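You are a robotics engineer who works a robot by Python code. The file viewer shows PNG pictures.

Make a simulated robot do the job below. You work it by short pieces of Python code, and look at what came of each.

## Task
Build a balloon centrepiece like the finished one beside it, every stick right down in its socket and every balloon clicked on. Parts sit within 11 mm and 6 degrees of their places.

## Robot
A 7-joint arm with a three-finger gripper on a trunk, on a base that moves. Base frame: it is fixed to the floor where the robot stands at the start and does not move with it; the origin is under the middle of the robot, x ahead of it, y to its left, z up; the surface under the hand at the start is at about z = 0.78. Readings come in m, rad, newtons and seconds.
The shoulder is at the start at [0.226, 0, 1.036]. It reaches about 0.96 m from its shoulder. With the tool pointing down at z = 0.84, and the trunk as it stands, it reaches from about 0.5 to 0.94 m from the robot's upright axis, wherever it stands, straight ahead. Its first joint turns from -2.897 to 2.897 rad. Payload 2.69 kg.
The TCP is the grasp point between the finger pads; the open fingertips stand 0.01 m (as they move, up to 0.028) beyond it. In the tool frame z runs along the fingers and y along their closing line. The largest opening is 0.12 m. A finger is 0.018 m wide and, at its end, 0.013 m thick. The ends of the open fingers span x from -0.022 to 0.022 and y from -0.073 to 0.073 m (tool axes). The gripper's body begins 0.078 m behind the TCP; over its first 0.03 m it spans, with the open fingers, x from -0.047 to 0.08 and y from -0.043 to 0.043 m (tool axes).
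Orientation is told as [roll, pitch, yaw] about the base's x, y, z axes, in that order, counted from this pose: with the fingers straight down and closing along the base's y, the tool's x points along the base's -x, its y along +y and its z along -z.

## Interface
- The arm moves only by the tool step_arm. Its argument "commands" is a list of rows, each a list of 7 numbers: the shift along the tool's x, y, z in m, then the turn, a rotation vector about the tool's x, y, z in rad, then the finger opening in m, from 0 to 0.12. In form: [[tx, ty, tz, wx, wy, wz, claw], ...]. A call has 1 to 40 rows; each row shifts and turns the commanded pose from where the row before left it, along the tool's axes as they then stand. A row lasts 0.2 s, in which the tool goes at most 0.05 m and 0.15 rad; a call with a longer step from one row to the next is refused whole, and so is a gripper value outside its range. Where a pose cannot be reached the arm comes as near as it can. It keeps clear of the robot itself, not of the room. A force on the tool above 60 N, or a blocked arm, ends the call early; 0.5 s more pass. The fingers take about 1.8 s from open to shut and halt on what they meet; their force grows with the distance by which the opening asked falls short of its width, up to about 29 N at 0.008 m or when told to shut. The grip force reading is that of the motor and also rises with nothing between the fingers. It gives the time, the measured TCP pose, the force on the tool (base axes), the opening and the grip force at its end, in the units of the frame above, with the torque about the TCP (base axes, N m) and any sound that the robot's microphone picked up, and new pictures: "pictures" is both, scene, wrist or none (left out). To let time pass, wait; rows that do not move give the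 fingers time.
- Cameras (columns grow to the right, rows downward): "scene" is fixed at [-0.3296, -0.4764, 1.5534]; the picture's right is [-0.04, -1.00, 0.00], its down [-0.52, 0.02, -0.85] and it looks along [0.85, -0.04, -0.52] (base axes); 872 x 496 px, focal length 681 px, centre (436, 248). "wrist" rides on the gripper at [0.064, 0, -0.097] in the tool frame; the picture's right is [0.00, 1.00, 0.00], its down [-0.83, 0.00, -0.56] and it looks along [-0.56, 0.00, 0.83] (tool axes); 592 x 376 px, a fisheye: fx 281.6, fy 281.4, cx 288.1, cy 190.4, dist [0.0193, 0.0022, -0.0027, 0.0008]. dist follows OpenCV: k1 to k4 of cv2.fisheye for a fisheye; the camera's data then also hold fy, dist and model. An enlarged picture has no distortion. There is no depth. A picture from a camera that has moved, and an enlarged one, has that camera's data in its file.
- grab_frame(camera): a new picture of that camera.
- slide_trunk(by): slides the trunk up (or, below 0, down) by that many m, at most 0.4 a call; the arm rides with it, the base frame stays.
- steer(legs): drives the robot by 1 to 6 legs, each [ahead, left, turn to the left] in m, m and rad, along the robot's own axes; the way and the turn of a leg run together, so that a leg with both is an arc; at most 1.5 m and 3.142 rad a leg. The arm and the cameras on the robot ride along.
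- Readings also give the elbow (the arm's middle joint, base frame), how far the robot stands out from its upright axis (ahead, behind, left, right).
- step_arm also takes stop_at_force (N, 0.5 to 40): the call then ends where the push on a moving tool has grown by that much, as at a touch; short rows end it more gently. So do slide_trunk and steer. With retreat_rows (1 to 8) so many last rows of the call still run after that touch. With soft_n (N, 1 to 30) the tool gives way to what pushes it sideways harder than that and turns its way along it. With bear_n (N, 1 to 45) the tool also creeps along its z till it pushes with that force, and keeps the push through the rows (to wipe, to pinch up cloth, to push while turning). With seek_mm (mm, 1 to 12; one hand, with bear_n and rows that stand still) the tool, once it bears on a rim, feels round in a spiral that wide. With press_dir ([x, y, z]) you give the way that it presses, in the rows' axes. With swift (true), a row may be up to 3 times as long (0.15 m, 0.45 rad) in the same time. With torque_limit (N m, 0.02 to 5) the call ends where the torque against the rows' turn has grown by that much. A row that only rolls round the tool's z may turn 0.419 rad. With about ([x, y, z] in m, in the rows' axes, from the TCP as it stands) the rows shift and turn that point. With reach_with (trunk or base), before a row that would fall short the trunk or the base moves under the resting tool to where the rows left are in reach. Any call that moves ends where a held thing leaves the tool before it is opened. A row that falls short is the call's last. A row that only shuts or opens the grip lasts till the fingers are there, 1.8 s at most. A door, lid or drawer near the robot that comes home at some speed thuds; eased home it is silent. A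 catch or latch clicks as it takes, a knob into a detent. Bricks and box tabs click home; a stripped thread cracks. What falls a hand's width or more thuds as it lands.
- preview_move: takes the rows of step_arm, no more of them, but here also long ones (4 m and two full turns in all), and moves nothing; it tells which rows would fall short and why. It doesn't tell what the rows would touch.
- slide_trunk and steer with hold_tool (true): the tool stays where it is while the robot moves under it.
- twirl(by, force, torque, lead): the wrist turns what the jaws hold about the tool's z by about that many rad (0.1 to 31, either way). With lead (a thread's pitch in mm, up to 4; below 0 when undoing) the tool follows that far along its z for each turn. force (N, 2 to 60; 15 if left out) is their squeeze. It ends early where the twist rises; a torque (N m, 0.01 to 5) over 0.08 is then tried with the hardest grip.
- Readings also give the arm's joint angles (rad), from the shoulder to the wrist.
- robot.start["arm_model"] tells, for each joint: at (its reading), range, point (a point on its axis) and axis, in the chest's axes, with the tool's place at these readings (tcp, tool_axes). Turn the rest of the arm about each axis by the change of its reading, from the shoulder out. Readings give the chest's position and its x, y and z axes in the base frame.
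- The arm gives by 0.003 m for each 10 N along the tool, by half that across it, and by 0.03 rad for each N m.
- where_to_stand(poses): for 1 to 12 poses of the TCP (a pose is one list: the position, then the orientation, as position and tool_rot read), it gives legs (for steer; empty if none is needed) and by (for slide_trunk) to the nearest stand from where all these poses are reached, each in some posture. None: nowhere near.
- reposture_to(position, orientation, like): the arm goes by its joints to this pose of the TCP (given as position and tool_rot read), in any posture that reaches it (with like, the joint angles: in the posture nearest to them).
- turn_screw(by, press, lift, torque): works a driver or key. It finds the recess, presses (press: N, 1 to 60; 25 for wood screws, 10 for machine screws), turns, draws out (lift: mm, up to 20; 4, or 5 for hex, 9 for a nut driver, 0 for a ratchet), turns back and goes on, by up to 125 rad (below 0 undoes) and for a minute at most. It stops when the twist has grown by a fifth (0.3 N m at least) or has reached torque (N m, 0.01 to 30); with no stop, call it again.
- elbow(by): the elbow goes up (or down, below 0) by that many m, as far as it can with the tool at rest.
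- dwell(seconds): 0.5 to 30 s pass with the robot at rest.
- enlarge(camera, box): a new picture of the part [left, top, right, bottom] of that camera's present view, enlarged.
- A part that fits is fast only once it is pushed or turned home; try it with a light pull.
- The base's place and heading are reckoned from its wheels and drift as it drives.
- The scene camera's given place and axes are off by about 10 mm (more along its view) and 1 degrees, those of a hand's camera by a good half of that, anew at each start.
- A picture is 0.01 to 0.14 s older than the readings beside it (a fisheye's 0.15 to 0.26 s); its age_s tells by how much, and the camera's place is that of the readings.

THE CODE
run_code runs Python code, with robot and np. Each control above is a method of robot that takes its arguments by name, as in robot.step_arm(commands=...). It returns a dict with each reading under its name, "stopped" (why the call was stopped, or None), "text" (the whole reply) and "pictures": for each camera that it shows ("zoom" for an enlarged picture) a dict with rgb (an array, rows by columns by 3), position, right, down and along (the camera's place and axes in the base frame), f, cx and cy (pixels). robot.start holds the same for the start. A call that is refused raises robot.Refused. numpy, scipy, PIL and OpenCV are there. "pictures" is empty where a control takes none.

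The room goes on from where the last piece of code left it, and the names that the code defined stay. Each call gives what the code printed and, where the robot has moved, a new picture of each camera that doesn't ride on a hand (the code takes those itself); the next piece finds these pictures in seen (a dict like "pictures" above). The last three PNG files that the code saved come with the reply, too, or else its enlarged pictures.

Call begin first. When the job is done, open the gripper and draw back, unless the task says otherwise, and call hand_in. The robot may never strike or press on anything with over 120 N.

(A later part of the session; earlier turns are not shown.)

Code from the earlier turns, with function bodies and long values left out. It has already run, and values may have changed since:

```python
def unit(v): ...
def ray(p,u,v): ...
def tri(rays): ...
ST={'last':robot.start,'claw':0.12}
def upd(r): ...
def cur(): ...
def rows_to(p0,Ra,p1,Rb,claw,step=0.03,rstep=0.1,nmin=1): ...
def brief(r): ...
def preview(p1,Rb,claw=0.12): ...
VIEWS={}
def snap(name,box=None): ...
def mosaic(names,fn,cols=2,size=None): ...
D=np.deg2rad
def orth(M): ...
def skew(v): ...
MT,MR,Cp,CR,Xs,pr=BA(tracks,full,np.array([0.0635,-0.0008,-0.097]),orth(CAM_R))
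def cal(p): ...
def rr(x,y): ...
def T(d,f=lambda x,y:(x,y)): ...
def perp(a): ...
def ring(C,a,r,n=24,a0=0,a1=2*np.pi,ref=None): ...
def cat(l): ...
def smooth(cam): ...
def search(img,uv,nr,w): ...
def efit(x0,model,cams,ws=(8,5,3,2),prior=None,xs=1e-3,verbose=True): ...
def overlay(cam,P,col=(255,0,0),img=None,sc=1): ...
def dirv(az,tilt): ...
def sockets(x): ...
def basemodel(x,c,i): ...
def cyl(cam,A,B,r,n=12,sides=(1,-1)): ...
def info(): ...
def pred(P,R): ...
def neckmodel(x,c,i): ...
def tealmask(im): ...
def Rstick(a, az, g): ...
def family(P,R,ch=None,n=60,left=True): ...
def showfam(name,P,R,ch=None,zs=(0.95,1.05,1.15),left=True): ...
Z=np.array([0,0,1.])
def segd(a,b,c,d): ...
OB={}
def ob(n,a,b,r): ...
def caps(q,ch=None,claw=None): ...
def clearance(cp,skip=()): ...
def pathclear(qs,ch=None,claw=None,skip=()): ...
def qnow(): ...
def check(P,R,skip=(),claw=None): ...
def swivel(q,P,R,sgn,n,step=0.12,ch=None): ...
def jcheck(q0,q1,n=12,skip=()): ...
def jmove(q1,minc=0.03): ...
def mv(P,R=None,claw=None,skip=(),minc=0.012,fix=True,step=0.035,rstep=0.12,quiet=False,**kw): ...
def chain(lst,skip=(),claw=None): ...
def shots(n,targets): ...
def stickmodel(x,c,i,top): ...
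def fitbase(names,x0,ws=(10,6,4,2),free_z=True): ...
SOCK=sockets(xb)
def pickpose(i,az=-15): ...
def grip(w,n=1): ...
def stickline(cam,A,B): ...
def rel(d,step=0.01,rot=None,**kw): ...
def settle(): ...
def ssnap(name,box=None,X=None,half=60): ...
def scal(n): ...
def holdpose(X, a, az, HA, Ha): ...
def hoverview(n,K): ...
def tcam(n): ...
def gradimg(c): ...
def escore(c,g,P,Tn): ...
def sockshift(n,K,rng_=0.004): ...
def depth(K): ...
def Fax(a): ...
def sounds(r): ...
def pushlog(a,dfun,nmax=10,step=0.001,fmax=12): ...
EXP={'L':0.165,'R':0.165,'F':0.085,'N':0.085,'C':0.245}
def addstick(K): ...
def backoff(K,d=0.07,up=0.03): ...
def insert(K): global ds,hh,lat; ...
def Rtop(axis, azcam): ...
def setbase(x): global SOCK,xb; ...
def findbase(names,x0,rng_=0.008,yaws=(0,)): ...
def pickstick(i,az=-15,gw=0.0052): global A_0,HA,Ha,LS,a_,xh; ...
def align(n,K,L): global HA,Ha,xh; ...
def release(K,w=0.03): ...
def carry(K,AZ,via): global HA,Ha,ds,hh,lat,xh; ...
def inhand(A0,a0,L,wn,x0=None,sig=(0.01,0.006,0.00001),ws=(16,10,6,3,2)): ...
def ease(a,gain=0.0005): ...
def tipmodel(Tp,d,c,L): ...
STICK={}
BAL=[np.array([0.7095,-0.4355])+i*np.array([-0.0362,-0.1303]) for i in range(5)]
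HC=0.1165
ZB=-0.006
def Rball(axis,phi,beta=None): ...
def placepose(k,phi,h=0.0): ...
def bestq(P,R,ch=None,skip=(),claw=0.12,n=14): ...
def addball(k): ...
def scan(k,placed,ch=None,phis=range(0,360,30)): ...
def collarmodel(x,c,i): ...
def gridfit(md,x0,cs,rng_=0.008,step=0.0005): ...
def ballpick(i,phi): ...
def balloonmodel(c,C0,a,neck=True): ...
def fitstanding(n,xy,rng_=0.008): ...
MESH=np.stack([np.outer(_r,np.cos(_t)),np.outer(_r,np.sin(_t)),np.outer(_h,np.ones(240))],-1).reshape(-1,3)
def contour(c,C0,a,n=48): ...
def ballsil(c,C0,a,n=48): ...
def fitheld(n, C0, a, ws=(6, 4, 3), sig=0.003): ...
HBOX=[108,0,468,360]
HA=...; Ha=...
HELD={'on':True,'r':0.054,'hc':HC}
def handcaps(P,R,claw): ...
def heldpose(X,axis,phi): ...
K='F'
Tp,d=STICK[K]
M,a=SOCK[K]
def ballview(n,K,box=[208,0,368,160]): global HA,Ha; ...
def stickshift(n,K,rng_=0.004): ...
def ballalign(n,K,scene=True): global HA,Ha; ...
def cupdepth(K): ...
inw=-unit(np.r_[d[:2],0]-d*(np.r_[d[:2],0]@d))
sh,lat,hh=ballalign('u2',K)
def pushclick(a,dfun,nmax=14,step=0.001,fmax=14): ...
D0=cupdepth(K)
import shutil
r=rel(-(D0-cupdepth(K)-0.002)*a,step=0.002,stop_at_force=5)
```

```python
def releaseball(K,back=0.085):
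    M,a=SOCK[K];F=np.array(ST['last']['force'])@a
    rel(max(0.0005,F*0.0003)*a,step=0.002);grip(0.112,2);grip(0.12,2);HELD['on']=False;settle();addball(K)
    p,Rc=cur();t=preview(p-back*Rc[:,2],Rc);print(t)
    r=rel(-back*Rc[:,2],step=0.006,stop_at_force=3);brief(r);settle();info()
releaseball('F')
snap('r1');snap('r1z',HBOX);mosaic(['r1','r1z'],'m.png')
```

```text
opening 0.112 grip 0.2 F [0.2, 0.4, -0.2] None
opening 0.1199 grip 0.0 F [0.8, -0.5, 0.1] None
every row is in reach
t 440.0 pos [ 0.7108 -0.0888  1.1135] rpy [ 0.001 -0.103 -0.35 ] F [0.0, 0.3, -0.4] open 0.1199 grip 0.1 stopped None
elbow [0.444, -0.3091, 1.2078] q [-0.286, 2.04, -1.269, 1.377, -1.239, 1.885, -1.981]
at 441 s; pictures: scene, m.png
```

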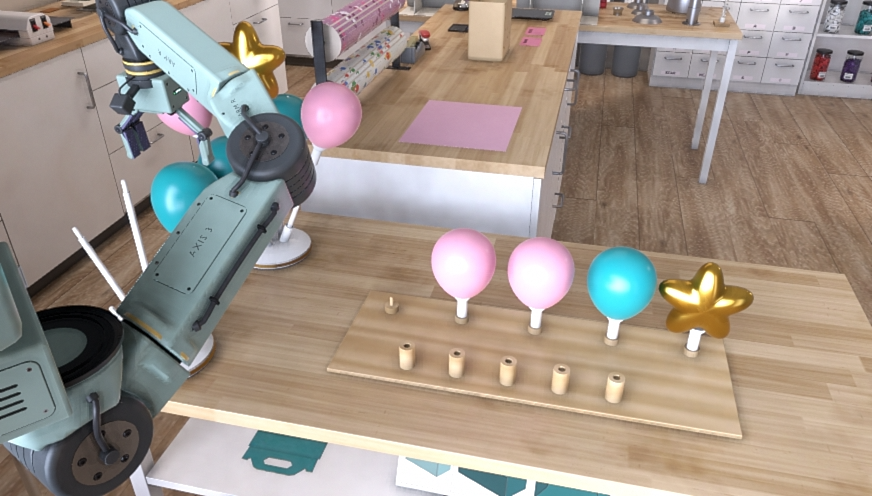

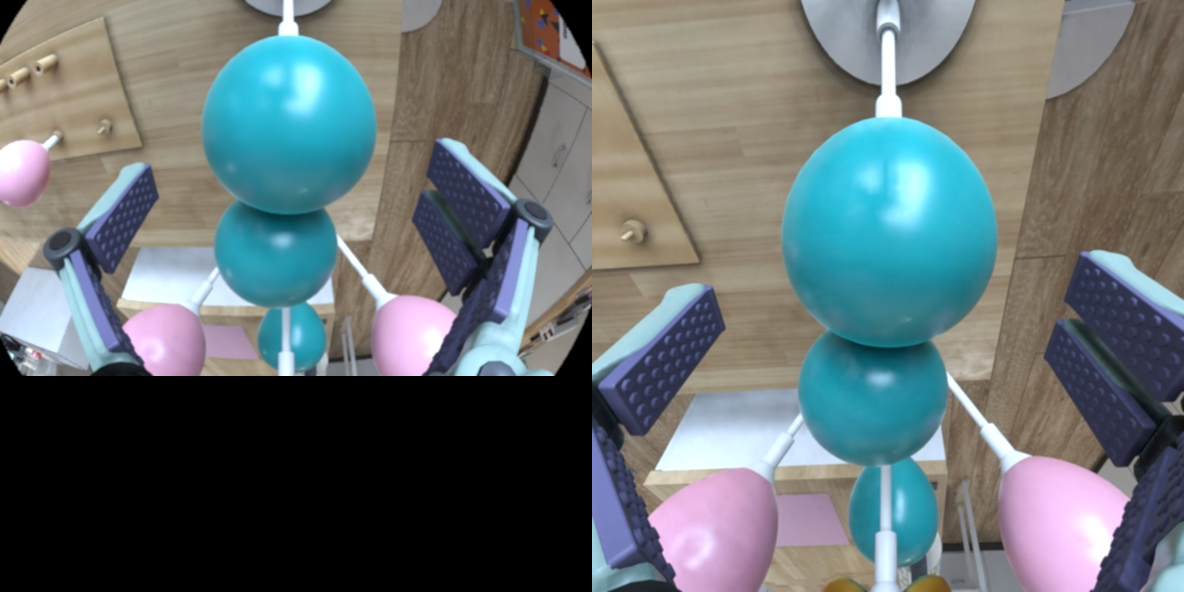

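```python
def pickball(i,phi,via,gw=0.1015):
    global HA,Ha
    sk=('bal%d'%i,);ob(sk[0],np.r_[BAL[i],0.921],None,0.055)
    for P,R in via: mv(P,R,fix=False,quiet=True)
    P,R=ballpick(i,phi);mv(P-0.105*R[:,2],R,skip=sk)
    snap('q0z',[128,0,448,320]);x,im0=fitstanding('q0z',BAL[i],0.012);print(BAL[i],'->',x);BAL[i]=x
    P,R=ballpick(i,phi);mv(P-0.055*R[:,2],R,skip=sk,step=0.015,quiet=True)
    snap('q1z',[128,0,448,320]);x,im1=fitstanding('q1z',BAL[i],0.004);print(x)
    if np.linalg.norm(x-BAL[i])>0.003: mosaic([im0,im1],'m.png');raise RuntimeError('views disagree')
    BAL[i]=x;P,R=ballpick(i,phi);check(P,R,skip=sk)
    r=rel(P-cur()[0],step=0.005,stop_at_force=3)
    if r['stopped']: raise RuntimeError(r['text'])
    settle();snap('q2z',HBOX);p,Rc=cur();HA,Ha,im=fitheld('q2z',Rc.T@(np.r_[BAL[i],0.8045]-p),Rc.T@Z,ws=(10,6,4,3))
    ctr=HA+HC*Ha
    if abs(ctr[1])>0.0012 or abs(ctr[0])>0.002: rel(Rc@np.array([ctr[0],ctr[1],0]),step=0.002);settle();HA=HA-[ctr[0],ctr[1],0]
    for w in (0.112,0.1085,0.105,gw): r=grip(w,2)
    settle();snap('q3z',HBOX);HA,Ha,im=fitheld('q3z',HA,Ha);p,Rc=cur();print('cup world',p+Rc@HA)
    r=rel([0,0,0.035],step=0.003,stop_at_force=5)
    if r['stopped']: raise RuntimeError(r['text'])
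    OB.pop(sk[0]);HELD['on']=True;rel([0,0,0.05],step=0.02);settle();snap('q4z',HBOX);HA,Ha,im2=fitheld('q4z',HA,Ha);brief(ST['last'])
    mosaic([im0,im,im2],'m.png',cols=3)
BAL[1]=BAL[0]+[-0.0362,-0.1303]
P,R=ballpick(1,110);via=[([0.68,-0.2,1.17],Rtop(Z,150)),([0.66,-0.42,1.12],Rball(Z,120,15))]
chain(via+[(P-0.105*R[:,2],R),(P,R),(P+[0,0,0.085],R)],skip=('bal1',))
pickball(1,110,via)
```

```text
[ 0.68 -0.2   1.17] True [-0.09  2.14 -1.25  1.24 -1.09  2.01 -2.06] q1max -0.09 elb [ 0.39 -0.34  1.24] (0.042, 'fc', 'bF')
[ 0.66 -0.42  1.12] True [ 0.32  2.09 -1.31  1.4  -1.34  1.8  -1.91] q1max 0.32 elb [ 0.29 -0.42  1.22] (0.085, 'fb', 'bF')
[ 0.657 -0.518  1.007] True [ 0.46  1.98 -1.5   1.63 -1.68  1.54 -1.7 ] q1max 0.46 elb [ 0.26 -0.45  1.18] (0.116, 'fa', 'bal2')
[ 0.675 -0.567  0.916] True [ 0.42  1.85 -1.64  1.54 -1.81  1.41 -1.73] q1max 0.45 elb [ 0.27 -0.47  1.13] (0.042, 'fa', 'bal2')
[ 0.675 -0.567  1.001] True [ 0.41  1.94 -1.55  1.46 -1.71  1.5  -1.83] q1max 0.42 elb [ 0.28 -0.46  1.17] (0.043, 'fa', 'bal2')
at [ 0.6578 -0.5185  1.007 ] err mm [ 0.6 -0.7  0.3] mrad [-4. -1. -6.] q [ 0.44  1.92 -1.45  1.63 -1.74  1.61 -1.7 ] elb [ 0.26 -0.46  1.16] F [-0.1, -0.4, -0.3] cl (0.116, 'fa', 'bal2')
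  fit median px 0.80
[ 0.6741 -0.5644] -> [ 0.6735 -0.5646]
  fit median px 0.98
[ 0.6743 -0.5634]
  pred ok True [ 0.43  1.79 -1.59  1.55 -1.87  1.46 -1.74] elbow [ 0.27 -0.47  1.12] clear (0.043, 'fa', 'bal2')
  held cup [57.4 -0.2 95.5] centre [ 1.4  0.1 -6.7] beta 28.7 side 0.1
opening 0.1123 grip 0.1 F [-0.5, -0.2, -0.3] None
opening 0.1089 grip 0.1 F [-0.5, 0.9, 0.5] None
opening 0.1074 grip 5.1 F [-0.1, 1.0, 0.3] None
opening 0.1074 grip 16.1 F [-0.4, 0.3, 0.8] None
  held cup [57.5 -0.2 95.9] centre [ 1.5 -0.  -6.3] beta 28.7 side 0.1
cup world [ 0.6747 -0.5666  0.804 ]
  held cup [57.6 -0.4 95.8] centre [ 1.5 -0.  -6.3] beta 28.8 side 0.2
t 460.8 pos [ 0.677  -0.5678  0.9998] rpy [ 0.002 -0.52  -1.223] F [1.5, -0.6, 0.2] open 0.1074 grip 16.0 stopped None
at 461 s; pictures: scene, m.png
```

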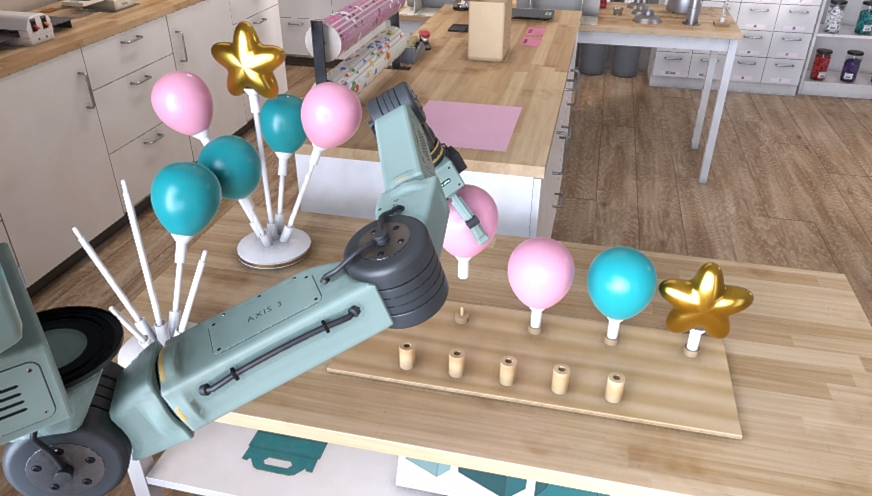

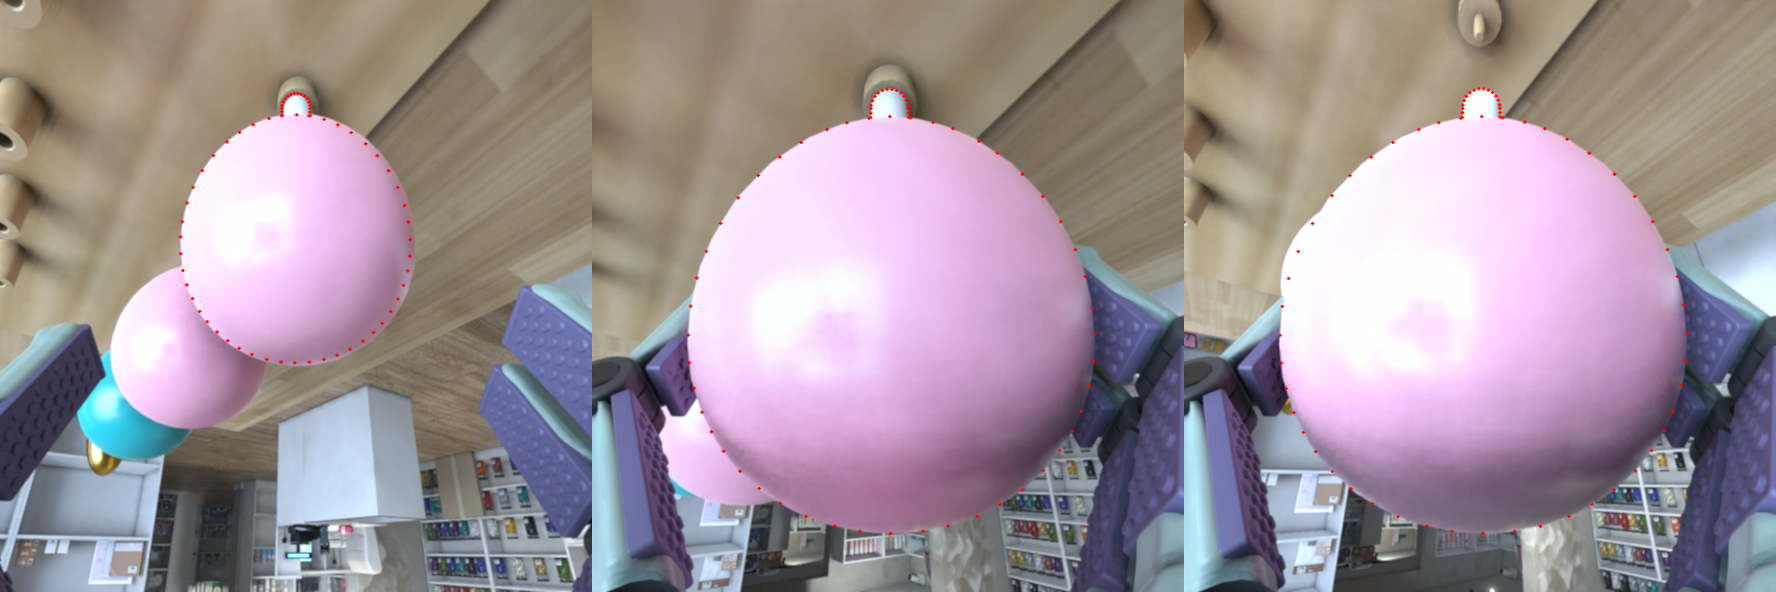

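```python
SCALE=1.017;MESH=MESH*SCALE;HC=0.1165*SCALE;HELD['hc']=HC;HELD['r']=0.055;ZCUP=0.8013
def balloonmodel(c,C0,a,neck=True):
    v=c['position']-C0;l=[ballsil(c,C0,a)]
    if neck: l+=[ring(C0,a,0.009,12,-1.5,1.5,v),cyl(c,C0+0.001*a,C0+0.008*a,0.009,3)]
    return cat(l)
def fitstanding(n,xy,rng_=0.008):
    c=cal(n);md=lambda x,c,i:balloonmodel(c,np.r_[x[:2],ZCUP],Z)
    x=gridfit(md,np.array(xy),[c],rng_);x=efit(x,md,[c],ws=(5,4,3));return x,overlay(c,md(x,c,0)[0])
def ballpick(i,phi): R=Rball(Z,phi);return np.r_[BAL[i],ZCUP+HC]-ZB*R[:,2],R
print(fitstanding('q0z',BAL[1])[0],fitstanding('q1z',BAL[1])[0])
HA=MT+(HA-MT)*SCALE
HA,Ha,im=fitheld('q3z',HA,Ha);print('cup world',VIEWS['q3z']['tcp']+VIEWS['q3z']['R']@HA);HA,Ha,im=fitheld('q4z',HA,Ha)
K='L';Tp,d=STICK[K];M,a=SOCK[K]
for PHI in (205,215):
    ah=unit(a+0.3*(d-a))
    PL=[heldpose([0.64,-0.42,1.02],Z,130),heldpose([0.67,-0.2,1.125],dirv(D(40),D(10)),170),heldpose([0.675,-0.03,1.115],dirv(D(60),D(18)),PHI-5),heldpose(Tp+[0,0,0.045],ah,PHI),heldpose(Tp+0.008*d,ah,PHI),heldpose(M+EXP[K]*a,a,PHI)]
    print(PHI);chain(PL,skip=('stL',))
```

```text
fit median px 1.44
  fit median px 1.32
[ 0.6749 -0.5653] [ 0.6745 -0.5655]
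  held cup [57.3 -0.2 99.1] centre [ 0.4  0.  -4.8] beta 28.7 side 0.1
cup world [ 0.6753 -0.5682  0.8013]
  held cup [57.5 -0.4 99. ] centre [ 0.4  0.  -4.8] beta 28.8 side 0.2
205
[ 0.642 -0.422  1.134] True [ 0.48  2.06 -1.17  1.67 -1.5   1.69 -1.97] q1max 0.48 elb [ 0.25 -0.44  1.22] (0.068, 'held', 'bal2')
[ 0.688 -0.188  1.237] True [-0.07  2.16 -1.04  1.39 -1.41  1.96 -2.37] q1max 0.46 elb [ 0.38 -0.34  1.25] (0.093, 'neck', 'bF')
[0.695 0.001 1.223] True [-0.53  2.16 -1.14  1.24 -1.41  2.   -2.62] q1max -0.11 elb [ 0.45 -0.23  1.25] (0.045, 'neck', 'bF')
[0.661 0.106 1.163] True [-0.76  2.14 -1.28  1.34 -1.42  2.   -2.49] q1max -0.56 elb [ 0.48 -0.17  1.24] (0.064, 'neck', 'stC')
[0.662 0.109 1.125] True [-0.74  2.09 -1.3   1.43 -1.44  1.95 -2.43] q1max -0.74 elb [ 0.48 -0.18  1.22] (0.076, 'box', 'cards0')
[0.656 0.096 1.101] True [-0.67  2.05 -1.29  1.54 -1.44  1.92 -2.38] q1max -0.67 elb [ 0.49 -0.2   1.21] (0.084, 'box', 'cards0')
215
[ 0.642 -0.422  1.134] True [ 0.48  2.06 -1.17  1.67 -1.5   1.69 -1.97] q1max 0.48 elb [ 0.25 -0.44  1.22] (0.068, 'held', 'bal2')
[ 0.688 -0.188  1.237] True [-0.07  2.16 -1.04  1.39 -1.41  1.96 -2.37] q1max 0.46 elb [ 0.38 -0.34  1.25] (0.093, 'neck', 'bF')
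[0.695 0.002 1.223] True [-0.51  2.16 -1.14  1.22 -1.34  1.97 -2.79] q1max -0.11 elb [ 0.45 -0.24  1.25] (0.046, 'neck', 'bF')
[0.66  0.106 1.163] True [-0.73  2.14 -1.27  1.33 -1.35  1.95 -2.65] q1max -0.54 elb [ 0.47 -0.18  1.24] (0.064, 'neck', 'stC')
[0.661 0.109 1.125] True [-0.7   2.09 -1.29  1.42 -1.37  1.9  -2.6 ] q1max -0.70 elb [ 0.48 -0.18  1.22] (0.08, 'box', 'cards0')
[0.656 0.097 1.1  ] True [-0.64  2.05 -1.28  1.53 -1.37  1.86 -2.56] q1max -0.64 elb [ 0.49 -0.21  1.21] (0.088, 'box', 'cards0')
at 461 s; pictures: none, as the robot has not moved
```

```python
PHI=215
PL=[heldpose([0.64,-0.42,1.02],Z,130),heldpose([0.67,-0.21,1.115],dirv(D(40),D(6)),170),heldpose([0.665,-0.03,1.11],dirv(D(60),D(14)),PHI-5),heldpose(Tp+[0,0,0.045],ah,PHI)]
chain(PL)
for P,R in PL[:3]: mv(P,R,fix=False,step=0.03)
mv(*PL[3],step=0.015)
sh,lat,hh=ballalign('u0',K)
```

```text
[ 0.642 -0.422  1.134] True [ 0.48  2.06 -1.17  1.67 -1.5   1.69 -1.97] q1max 0.48 elb [ 0.25 -0.44  1.22] (0.068, 'held', 'bal2')
[ 0.682 -0.203  1.229] True [ 0.06  2.16 -1.03  1.49 -1.35  1.84 -2.35] q1max 0.46 elb [ 0.35 -0.37  1.25] (0.094, 'neck', 'bF')
[ 0.681 -0.005  1.22 ] True [-0.4   2.16 -1.1   1.34 -1.27  1.88 -2.73] q1max 0.02 elb [ 0.44 -0.27  1.25] (0.043, 'neck', 'bF')
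[0.66  0.106 1.163] True [-0.72  2.16 -1.3   1.33 -1.32  1.93 -2.66] q1max -0.44 elb [ 0.47 -0.18  1.24] (0.037, 'neck', 'stL')
at [ 0.6402 -0.4195  1.1322] err mm [-1.6  2.6 -2.2] mrad [-4.  1.  1.] q [ 0.46  2.01 -1.13  1.69 -1.55  1.74 -1.96] elb [ 0.25 -0.45  1.2 ] F [-1.1, 0.6, 0.6] cl (0.165, 'fc', 'mbalR')
at [ 0.6834 -0.2049  1.2319] err mm [ 1.6 -2.1  3.3] mrad [ 2. -8. -3.] q [ 0.06  2.16 -1.02  1.48 -1.36  1.84 -2.36] elb [ 0.35 -0.37  1.25] F [-0.3, -0.3, -0.4] cl (0.098, 'neck', 'bF')
at [ 0.6804 -0.0041  1.2177] err mm [-0.8  0.6 -2.8] mrad [-3.  1.  0.] q [-0.41  2.12 -1.06  1.36 -1.32  1.92 -2.72] elb [ 0.45 -0.27  1.24] F [0.0, 0.3, 0.6] cl (0.052, 'neck', 'stC')
at [0.6606 0.1052 1.1647] err mm [ 0.3 -0.9  2. ] mrad [ 0.  6. -1.] q [-0.72  2.15 -1.28  1.32 -1.34  1.95 -2.66] elb [ 0.47 -0.17  1.24] F [-0.6, -0.2, -0.5] cl (0.039, 'neck', 'stL')
  held cup [57.4 -0.1 99.1] centre [ 0.5  0.  -4.8] beta 28.7 side 0.0
  stick shift [-0.4  3.7 -1.6] cup over tip 42.0 lateral [ -6.1 -21.3  10.6] angle 1.2
at 470 s; pictures: scene, m.png
```

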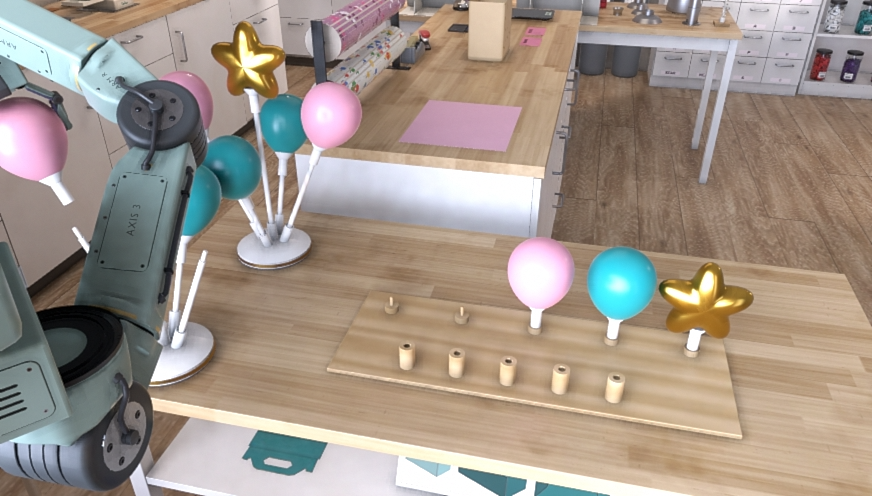

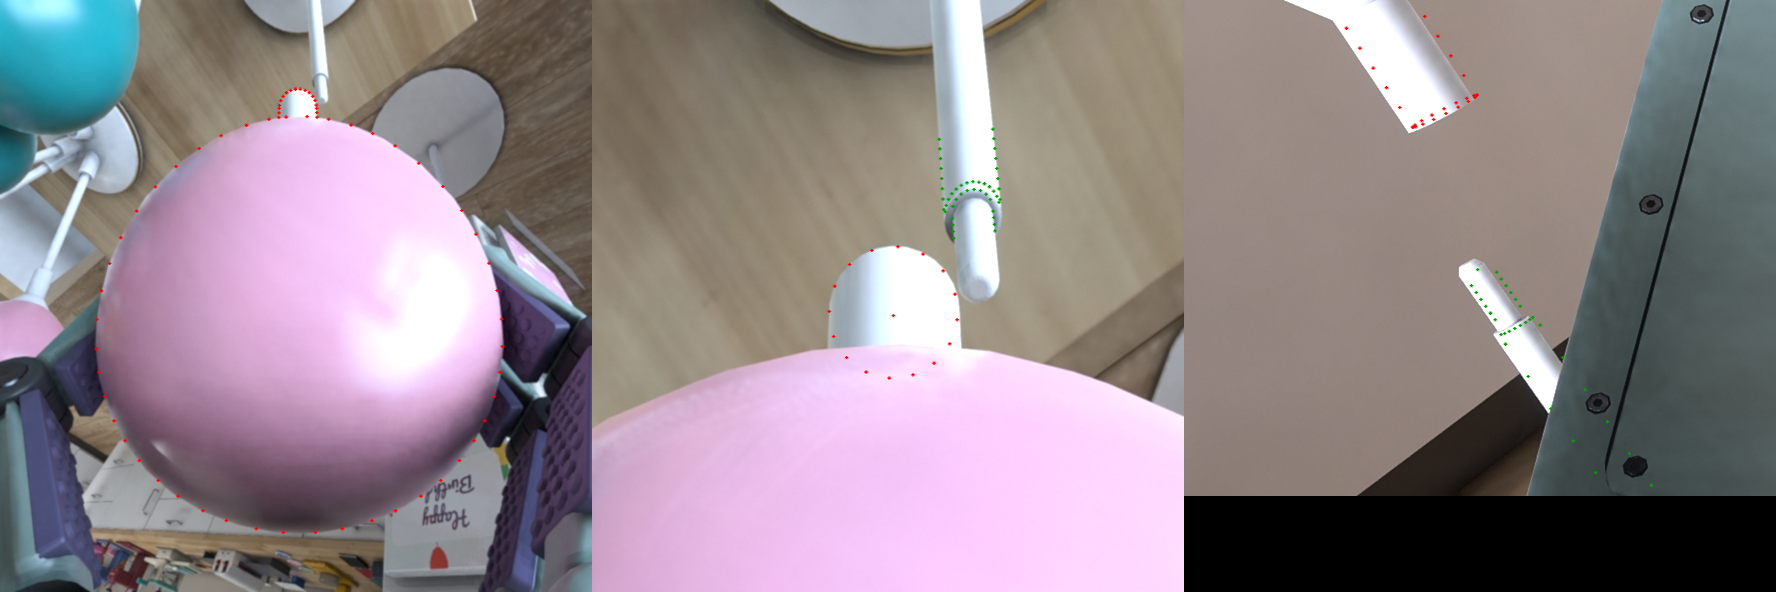

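```python
cw,cs_=tcam('u0'),scal('u0S');p,Rc=cur()
Xt,e1=tri([ray(cw,387,286),ray(cs_,423,264)]);Xc,e2=tri([ray(cw,302,315),ray(cs_,397,116)])
print('tip',Xt,np.round(np.array(e1)*1000,1),'old',Tp,'len',np.linalg.norm(Xt-M));print('cup',Xc,np.round(np.array(e2)*1000,1),'model',p+Rc@HA)
Tn_=Xt+(p+Rc@HA-Xc);d=unit(Tn_-M);print(Tn_,np.rad2deg(np.arccos(d@a)),np.linalg.norm(Tn_-M))
STICK[K]=(Tn_,d);Tp=Tn_;ob('st'+K,M,Tp,0.005);ah=unit(a+0.4*(d-a))
mv(*heldpose(Tp+0.02*d,ah,PHI),step=0.008,fix=False,skip=('stL',));mv(*heldpose(Tp+0.007*d,ah,PHI),step=0.004,skip=('stL',))
sh,lat,hh=ballalign('u1',K)
```

```text
tip [0.6416 0.0651 1.015 ] [0.6 0.6] old [0.6423 0.06   1.0145] len 0.1864031839315356
cup [0.6417 0.06   1.0602] [0.6 0.6] model [0.6419 0.0594 1.0614]
[0.6418 0.0645 1.0162] 1.4385090005901757 0.18728983665489704
at [0.6629 0.1216 1.1373] err mm [ 0.6  2.6 -0.2] mrad [-7. -2. -2.] q [-0.74  2.12 -1.31  1.37 -1.36  1.91 -2.62] elb [ 0.48 -0.17  1.23] F [-0.1, 0.0, -0.3] cl (0.069, 'box', 'cards0')
at [0.661  0.1138 1.1246] err mm [ 0.5  0.1 -1.2] mrad [-3.  5.  0.] q [-0.71  2.1  -1.31  1.41 -1.36  1.9  -2.6 ] elb [ 0.48 -0.18  1.22] F [0.2, -0.6, 0.2] cl (0.075, 'box', 'cards0')
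  held cup [57.4 -0.  99.1] centre [ 0.5  0.  -4.8] beta 28.7 side 0.0
  stick shift [ 0.   2.1 -1. ] cup over tip 6.1 lateral [ 0.  -2.   0.9] angle 0.7
at 474 s; pictures: scene, m.png
```

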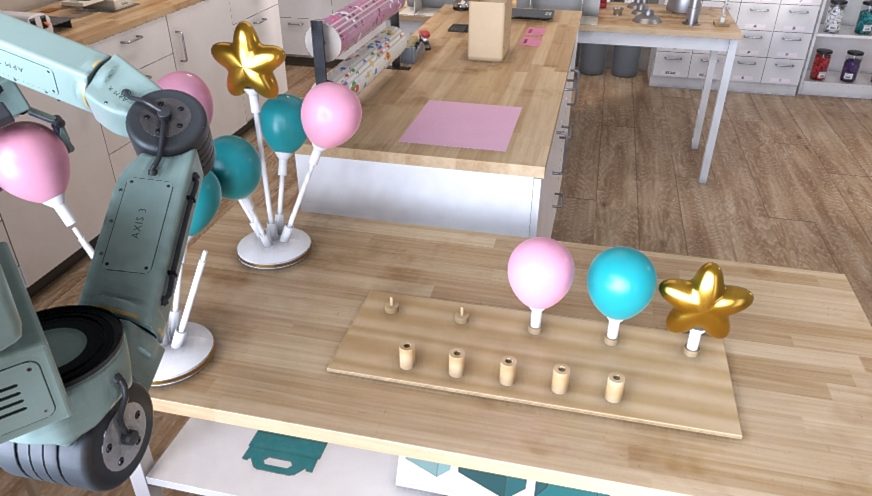

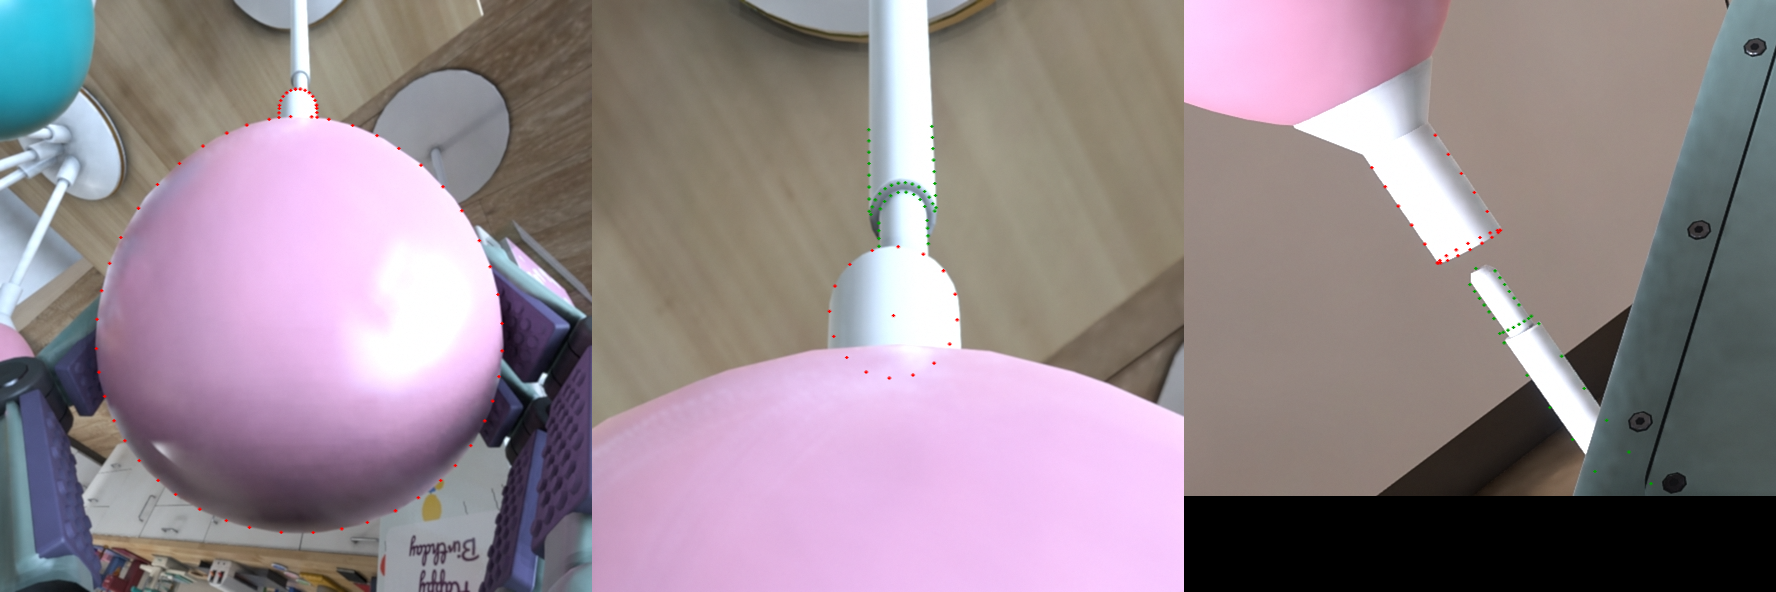

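```python
def engage(K):
    global sh,lat,hh
    Tp,d=STICK[K];M,a=SOCK[K]
    r=rel(-(hh+0.008)*d,step=0.001,stop_at_force=3.5);settle();print('depth %.1f'%(cupdepth(K)*1000),Fax(d),r['stopped'],sounds(r))
    return cupdepth(K)>0.005
def seat(K,frac=0.6):
    Tp,d=STICK[K];M,a=SOCK[K];p,Rc=cur();C=p+Rc@HA;A=Rc@Ha
    e=(M-C);e=e-A*(e@A);e=e*frac
    if np.linalg.norm(e)>0.004: e*=0.004/np.linalg.norm(e)
    r=rel(e-(0.015-cupdepth(K))*a,step=0.001,stop_at_force=4);settle();print('shift',np.round(e*1000,1),'depth %.1f'%(cupdepth(K)*1000),Fax(a),r['stopped'],sounds(r))
    ok=bool(sounds(r)) or pushclick(a,lambda:cupdepth(K),fmax=9)
    if ok: pushclick(a,lambda:cupdepth(K),nmax=4,fmax=5.5)
    return ok
rel(-0.7*lat-0.002*d,step=0.002);settle();sh,lat,hh=ballalign('u2',K)
if np.linalg.norm(lat)<0.0013 and engage(K): print('clicked',seat(K))
ballview('u3',K,[228,0,348,60])
```

```text
held cup [57.4 -0.1 99.2] centre [ 0.5  0.  -4.8] beta 28.7 side 0.0
  stick shift [ 0.9  1.8 -0.9] cup over tip 5.0 lateral [ 0.2 -1.3  0.6] angle 0.7
  held cup [57.4 -0.1 99.2] centre [ 0.5  0.  -4.8] beta 28.7 side 0.0
  cup over tip 5.0 lateral [ 1.1  0.5 -0.4] angle 0.7
at 475 s; pictures: scene, m.png
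```

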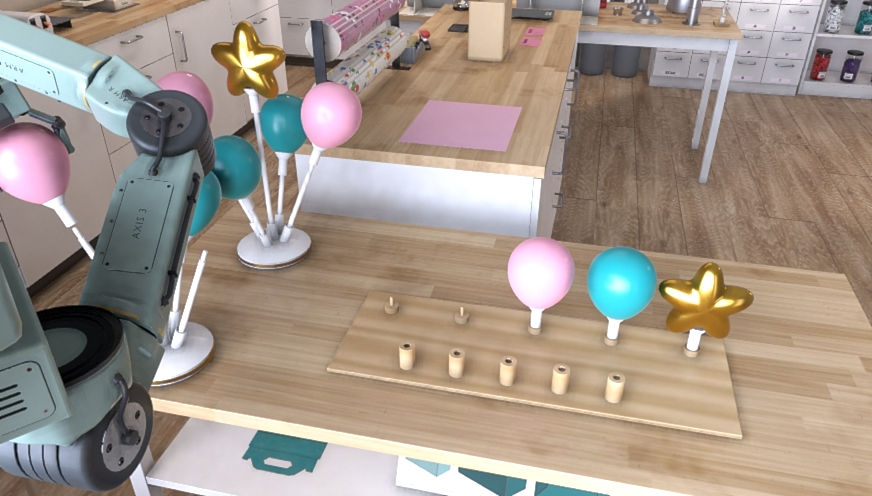

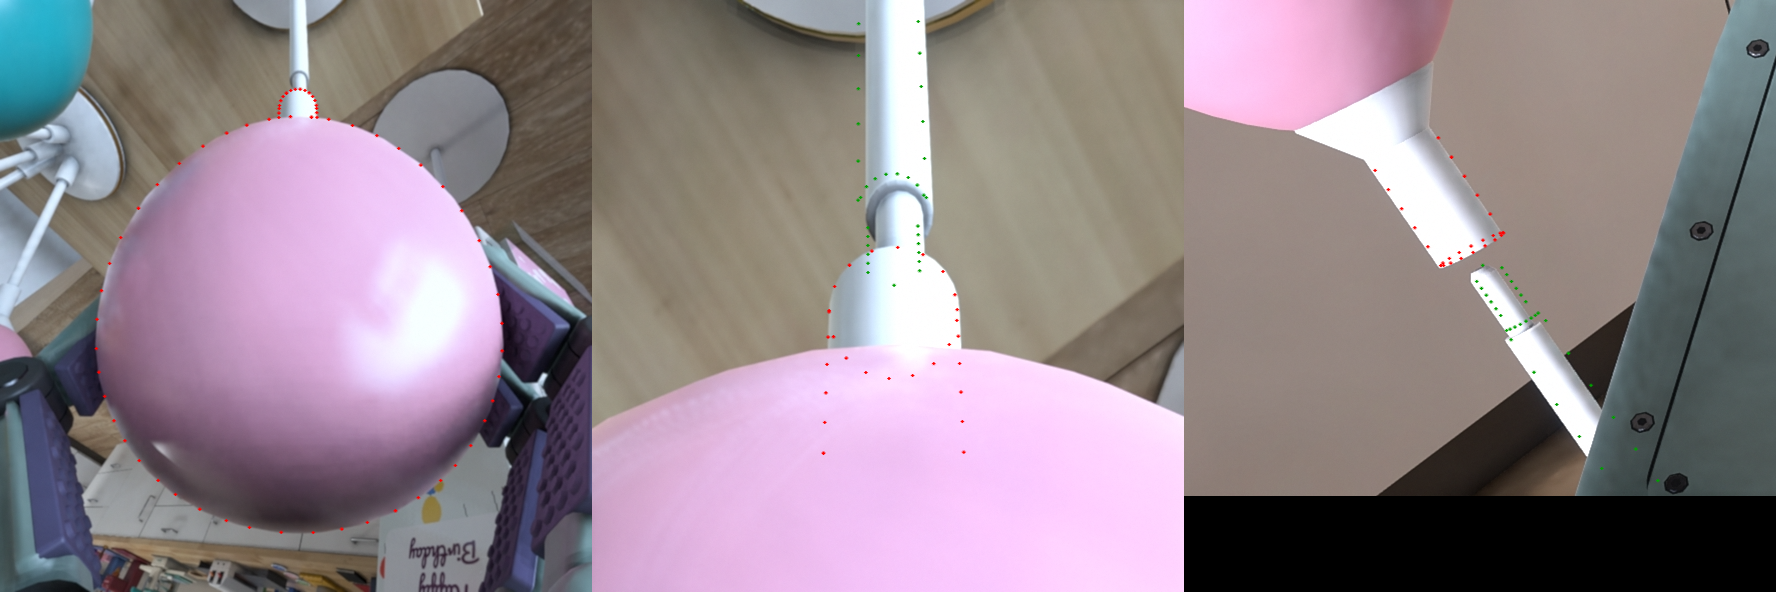

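```python
rel(-0.7*lat,step=0.002);settle();sh,lat,hh=ballalign('u2',K)
if np.linalg.norm(lat)<0.0013 and engage(K): print('clicked',seat(K))
ballview('u3',K,[228,0,348,60])
```

```text
held cup [57.4 -0.1 99.1] centre [ 0.5  0.  -4.8] beta 28.7 side 0.0
  stick shift [ 0.4  2.3 -1.1] cup over tip 5.3 lateral [-0.9 -0.2  0.2] angle 0.7
depth 7.5 Fax -0.7 Flat [-0.1 -0.9  0.4] Tq [ 0.01  0.01 -0.03] None []
shift [ 0.6 -2.4  1. ] depth 17.0 Fax 0.2 Flat [-0.   0.2 -0.1] Tq [-0.01 -0.02 -0.05] None []
  depth 17.7 Fax -0.3 Flat [ 0.1  0.6 -0.3] Tq [0.01 0.01 0.02] 0.1074 15.6 [] 
  depth 18.6 Fax -0.2 Flat [ 0.3 -0.2  0.1] Tq [0.02 0.04 0.  ] 0.1074 15.9 [] 
  depth 20.1 Fax 1.1 Flat [ 0.3  0.6 -0.3] Tq [0.   0.01 0.02] 0.1074 16.0 [] 
  depth 20.6 Fax -0.7 Flat [ 0.4 -0.1  0. ] Tq [-0.03 -0.02  0.03] 0.1074 16.3 [] 
  depth 21.6 Fax 2.0 Flat [ 0.4  0.7 -0.4] Tq [0.03 0.01 0.05] 0.1074 15.8 [] 
  depth 21.7 Fax 4.4 Flat [ 0.  0. -0.] Tq [-0.05  0.    0.03] 0.1074 15.9 ['heard: snap'] 
time: 487.7
position: [0.6574, 0.1024, 1.0996]
tool_rot: [-0.249, -0.14, 0.692]
force: [0.6, 1.7, 4.0]
mean force: [0.74, 1.58, 3.88]
wrist_torque: [-0.05, 0.0, 0.03]
opening: 0.1074
grip_force: 15.9
joint angles: [-0.658, 2.058, -1.295, 1.511, -1.377, 1.869, -2.562]
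elbow: [0.4861, -0.1981, 1.2162]
joints allow a turn about the tool's z of: [5.585, -0.349]
trunk travel left (down, up): [-0.614, -0.001]
robot x, y, heading: [0.0485, 0.0504, -0.97]
stands out: [0.527, 0.306, 0.564, 0.306]
chest position: [0.1199, -0.0523, 1.0369]
chest axes: [[0.5646, -0.8254, 0.0002], [0.8254, 0.5646, 0.0], [-0.0001, 0.0001, 1.0]]
heard: snap
  depth 21.6 Fax 4.6 Flat [ 0.6  0.3 -0.2] Tq [-0.02 -0.01  0.01] 0.1074 16.1 [] 
  depth 20.7 Fax 7.3 Flat [ 0.7 -0.1 -0.1] Tq [-0.04 -0.03 -0.03] 0.1074 15.8 [] 
clicked True
  held cup [57.3 -0.  99.2] centre [ 0.5  0.  -4.8] beta 28.6 side 0.0
  cup over tip -20.7 lateral [ 0.4  0.9 -0.5] angle 0.8
at 490 s; pictures: scene, m.png
```

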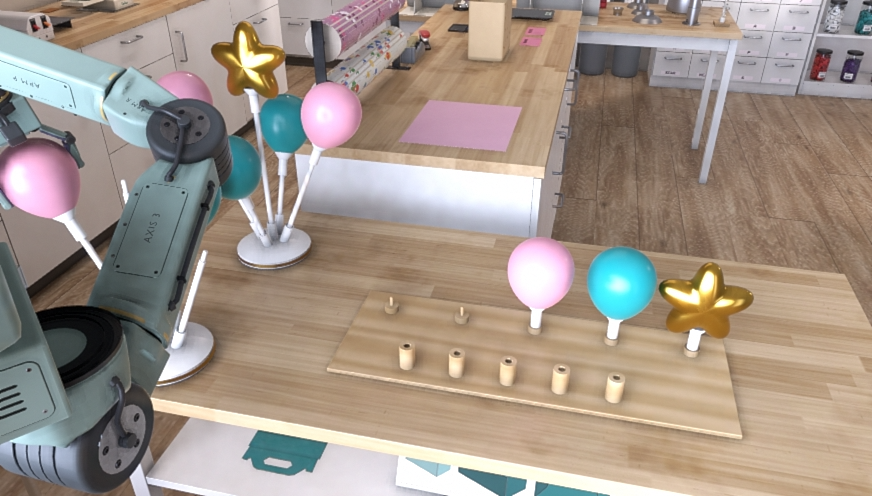

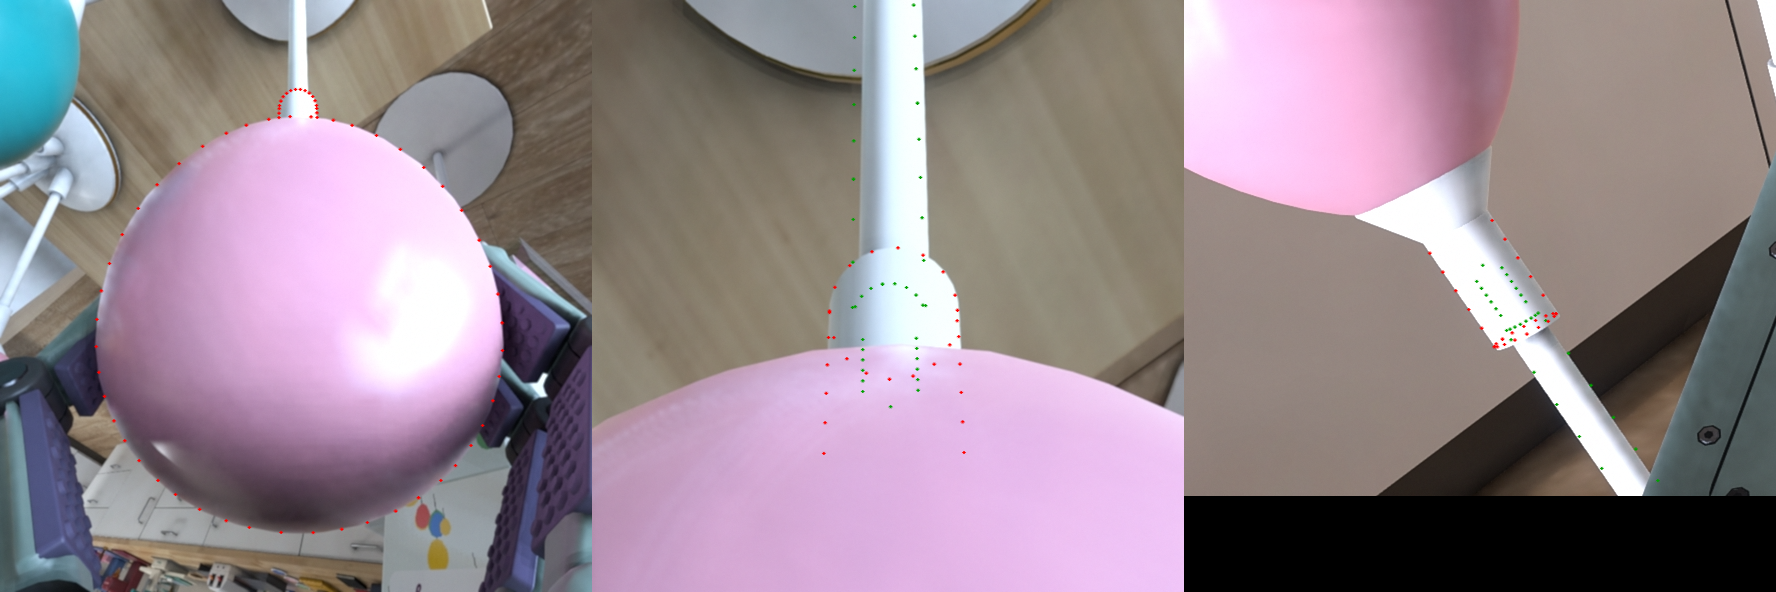

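```python
def releaseball(K,back=0.085):
    M,a=SOCK[K];F=np.array(ST['last']['force'])@a
    rel(max(0.0005,F*0.0003)*a,step=0.002);grip(0.112,2);grip(0.12,2);HELD['on']=False;settle();addball(K)
    p,Rc=cur()
    for b in np.arange(back,0.02,-0.01):
        if 'every row' in preview(p-b*Rc[:,2],Rc): break
    else: print('no room');return
    r=rel(-b*Rc[:,2],step=0.006,stop_at_force=3);print('back',b);brief(r);settle();info()
releaseball('L')
p,Rc=cur();print(Rc,clearance(caps(qnow())))
```

```text
opening 0.112 grip 0.0 F [-0.5, -0.1, 0.6] None
opening 0.1202 grip 0.0 F [0.0, -0.6, 0.3] None
back 0.085
t 497.9 pos [0.6347 0.1123 1.181 ] rpy [-0.251 -0.142  0.692] F [-1.1, 0.0, -0.8] open 0.1202 grip 0.1 stopped None
elbow [0.4687, -0.1694, 1.2464] q [-0.733, 2.168, -1.227, 1.347, -1.325, 2.0, -2.609]
[[-0.7622 -0.591   0.264 ]
 [-0.6317  0.7683 -0.1038]
 [-0.1415 -0.2459 -0.9589]] (0.038, 'fa', 'bL')
at 498 s; pictures: scene
```

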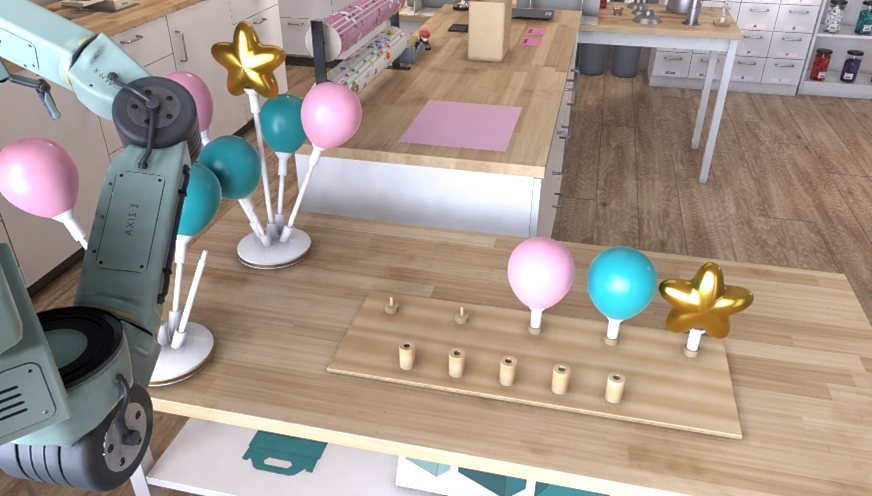

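```python
BAL[1]=np.array([0.6747,-0.5655])
for i in (2,3): BAL[i]=BAL[1]+(i-1)*np.array([-0.036,-0.1305]);ob('bal%d'%i,np.r_[BAL[i],0.92],None,0.055)
scan('N','R',phis=(270,300,320,340,0,20));scan('R','',phis=range(0,360,30));scan('R','N',phis=(60,90,120,150))
for i in (2,3):
    for phi in (80,100,115):
        P,R=ballpick(i,phi);b=bestq(P,R,skip=('bal%d'%i,'bal2'))
        print(i,phi,None if b is None else (np.round(b[1],2),b[2]))
```

```text
-- N with R
270 [ 0.42  2.1  -0.93  2.5  -1.04  1.    2.8 ] (0.058, 'fa', 'stC') hover True m 0.06 (0.074, 'fa', 'stC')
300 [ 0.06  1.84 -0.97  2.33 -1.05  1.47  2.41] (0.053, 'cam', 'bR') hover True m 0.24 (0.068, 'cam', 'bR')
320 [ 0.04  2.01 -1.08  2.22 -0.89  1.48  2.01] (0.046, 'cam', 'stC') hover True m 0.11 (0.067, 'cam', 'stC')
340 [-0.09  2.02 -1.13  2.13 -0.87  1.64  1.74] (0.032, 'cam', 'stC') hover True m 0.09 (0.057, 'cam', 'stC')
0 [-0.21  2.07 -1.2   2.08 -0.87  1.77  1.47] (0.046, 'cam', 'stC') hover True m 0.05 (0.067, 'cam', 'stC')
20 [-0.32  2.11 -1.27  2.05 -0.9   1.89  1.22] (0.049, 'fore', 'bR') hover True m 0.01 (0.066, 'cam', 'bL')
-- R with 
0 [ 0.3   2.08 -1.33  1.63 -0.5   1.89  0.5 ] (0.092, 'fa', 'stC') hover True m 0.03 (0.117, 'fa', 'stC')
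30 [ 0.25  2.08 -1.24  1.69 -0.71  1.95  0.12] (0.118, 'fap', 'stC') hover True m 0.00 (0.14, 'fa', 'stC')
60 [ 0.27  2.07 -1.12  1.83 -0.91  1.93 -0.27] (0.094, 'cam', 'stC') hover True m 0.00 (0.13, 'cam', 'stC')
90 [ 0.33  2.   -0.97  2.   -1.1   1.87 -0.65] (0.1, 'cam', 'stC') hover True m 0.08 (0.132, 'fb', 'bF')
120 [ 0.46  1.93 -0.87  2.17 -1.21  1.69 -1.1 ] (0.098, 'fb', 'stC') hover True m 0.21 (0.119, 'fb', 'stC')
150 [ 0.51  1.71 -0.77  2.29 -1.33  1.6  -1.57] (0.081, 'fb', 'stC') hover True m 0.28 (0.105, 'fb', 'stC')
180 [ 0.88  1.87 -0.92  2.32 -1.02  1.03 -2.36] (0.088, 'fc', 'stC') hover True m 0.25 (0.114, 'fb', 'stC')
210 [ 0.48  1.3  -0.69  2.24 -1.22  1.51 -2.75] (0.107, 'fc', 'stC') hover True m 0.23 (0.131, 'fc', 'stC')
240 [ 0.77  1.71 -1.08  2.09 -0.6   1.14  2.54] (0.126, 'fa', 'bF') hover True m 0.43 (0.155, 'fa', 'bF')
270 [ 0.69  1.87 -1.23  1.92 -0.33  1.31  1.84] (0.107, 'fa', 'bF') hover True m 0.26 (0.139, 'fa', 'bF')
300 [ 0.36  1.56 -0.99  1.76 -0.62  1.75  1.74] (0.104, 'fa', 'bF') hover True m 0.20 (0.126, 'fa', 'stC')
330 [ 0.37  1.95 -1.29  1.65 -0.41  1.79  0.99] (0.085, 'fa', 'stC') hover True m 0.14 (0.111, 'fa', 'stC')
-- R with N
60 [ 0.29  2.09 -1.13  1.83 -0.89  1.91 -0.28] (0.094, 'cam', 'stC') hover True m 0.02 (0.13, 'cam', 'stC')
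90 [ 0.29  1.94 -0.94  2.   -1.13  1.93 -0.62] (0.1, 'cam', 'stC') hover True m 0.01 (0.132, 'fb', 'bF')
120 [ 0.41  1.87 -0.84  2.17 -1.25  1.77 -1.07] (0.098, 'fb', 'stC') hover True m 0.18 (0.119, 'fb', 'stC')
150 [ 0.53  1.73 -0.78  2.29 -1.31  1.57 -1.58] (0.081, 'fb', 'stC') hover True m 0.28 (0.105, 'fb', 'stC')
2 80 (array([ 0.28,  1.83, -1.78,  1.02, -1.76,  1.49, -1.63]), (0.077, 'fa', 'bal3'))
2 100 (array([ 0.41,  1.88, -1.79,  1.19, -1.7 ,  1.3 , -1.89]), (0.053, 'fa', 'bal3'))
2 115 (array([ 0.51,  1.74, -1.57,  1.27, -1.83,  1.31, -2.17]), (0.035, 'fa', 'bal3'))
3 80 None
3 100 (array([ 0.26,  1.76, -1.82,  0.55, -1.61,  1.21, -2.38]), (0.028, 'fa', 'bal4'))
3 115 (array([ 0.36,  1.71, -1.61,  0.66, -1.7 ,  1.19, -2.64]), (0.011, 'fa', 'bal4'))
at 498 s; pictures: none, as the robot has not moved
```

```python
import inspect
p,Rc=cur();print(Rc, np.rad2deg(np.arctan2(Rc[1,0],Rc[0,0])))
P,R=ballpick(2,90);Pp=P-0.105*R[:,2];print(P,Pp)
via=[((0.53,0.08,1.22),Rball(Z,200,15)),((0.50,-0.10,1.20),Rball(Z,170,20)),((0.55,-0.35,1.13),Rball(Z,130,30)),((0.62,-0.55,1.05),Rball(Z,100,30))]
chain(via+[(Pp,R),(P,R),(P+[0,0,0.085],R)],skip=('bal2',))
```

```text
[[-0.7622 -0.591   0.264 ]
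 [-0.6317  0.7683 -0.1038]
 [-0.1415 -0.2459 -0.9589]] -140.35132057694702
[ 0.6387 -0.699   0.9146] [ 0.6387 -0.6465  1.0055]
[0.53 0.08 1.22] True [-0.48  2.16 -0.9   1.64 -1.09  1.96 -2.05] q1max -0.48 elb [ 0.44 -0.25  1.25] (0.045, 'fa', 'bL')
[ 0.5 -0.1  1.2] True [ 0.09  2.08 -0.67  1.96 -1.04  2.01 -1.75] q1max 0.09 elb [ 0.34 -0.39  1.23] (0.103, 'fc', 'stC')
[ 0.55 -0.35  1.13] True [ 0.53  1.88 -0.88  2.03 -1.5   1.98 -1.72] q1max 0.53 elb [ 0.23 -0.47  1.17] (0.087, 'fc', 'stC')
[ 0.62 -0.55  1.05] True [ 0.46  1.82 -1.25  1.56 -1.86  1.86 -1.7 ] q1max 0.54 elb [ 0.26 -0.47  1.14] (0.173, 'fb', 'stR')
[ 0.639 -0.646  1.006] True [ 0.36  1.78 -1.38  1.21 -1.97  1.75 -1.77] q1max 0.44 elb [ 0.3  -0.47  1.12] (0.135, 'fa', 'bal3')
[ 0.639 -0.699  0.915] True [ 0.36  1.65 -1.46  1.12 -2.06  1.59 -1.82] q1max 0.36 elb [ 0.3  -0.47  1.07] (0.065, 'fa', 'bal3')
[ 0.639 -0.699  1.   ] True [ 0.31  1.77 -1.4   1.01 -2.    1.67 -1.91] q1max 0.35 elb [ 0.31 -0.46  1.11] (0.066, 'fa', 'bal3')
at 498 s; pictures: none, as the robot has not moved
```

```python
pickball(2,90,via)
info()
```

```text
at [ 0.6398 -0.6452  1.0065] err mm [1.1 1.3 1. ] mrad [2. 1. 0.] q [ 0.37  1.85 -1.48  1.22 -1.86  1.68 -1.74] elb [ 0.29 -0.46  1.14] F [-0.4, 0.1, -0.3] cl (0.136, 'fa', 'bal3')
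  fit median px 0.74
[ 0.6387 -0.696 ] -> [ 0.6397 -0.6953]
  fit median px 0.56
[ 0.64   -0.6962]
  pred ok True [ 0.36  1.72 -1.57  1.12 -1.95  1.52 -1.79] elbow [ 0.3  -0.47  1.09] clear (0.065, 'fa', 'bal3')
  held cup [56.2  0.4 97.9] centre [-0.9  0.2 -5.9] beta 28.8 side -0.1
opening 0.112 grip 0.0 F [-0.1, -0.7, -0.1] None
opening 0.1109 grip 7.2 F [0.7, -0.3, 0.2] None
opening 0.1112 grip 16.2 F [-0.3, 0.1, 0.6] None
opening 0.1112 grip 27.8 F [-0.6, -0.4, -0.3] None
  held cup [56.2  0.4 98.5] centre [-0.8  0.7 -5.4] beta 28.8 side 0.2
cup world [ 0.6405 -0.6974  0.802 ]
  held cup [56.3  0.2 98.4] centre [-0.8  0.7 -5.4] beta 28.8 side 0.3
t 522.2 pos [ 0.6417 -0.6986  0.9984] rpy [-0.001 -0.522 -1.57 ] F [0.6, -0.3, -0.6] open 0.1112 grip 27.9 stopped None
elbow [0.3105, -0.4578, 1.1281] q [0.316, 1.826, -1.508, 1.007, -1.89, 1.609, -1.885]
at 522 s; pictures: scene, m.png
```

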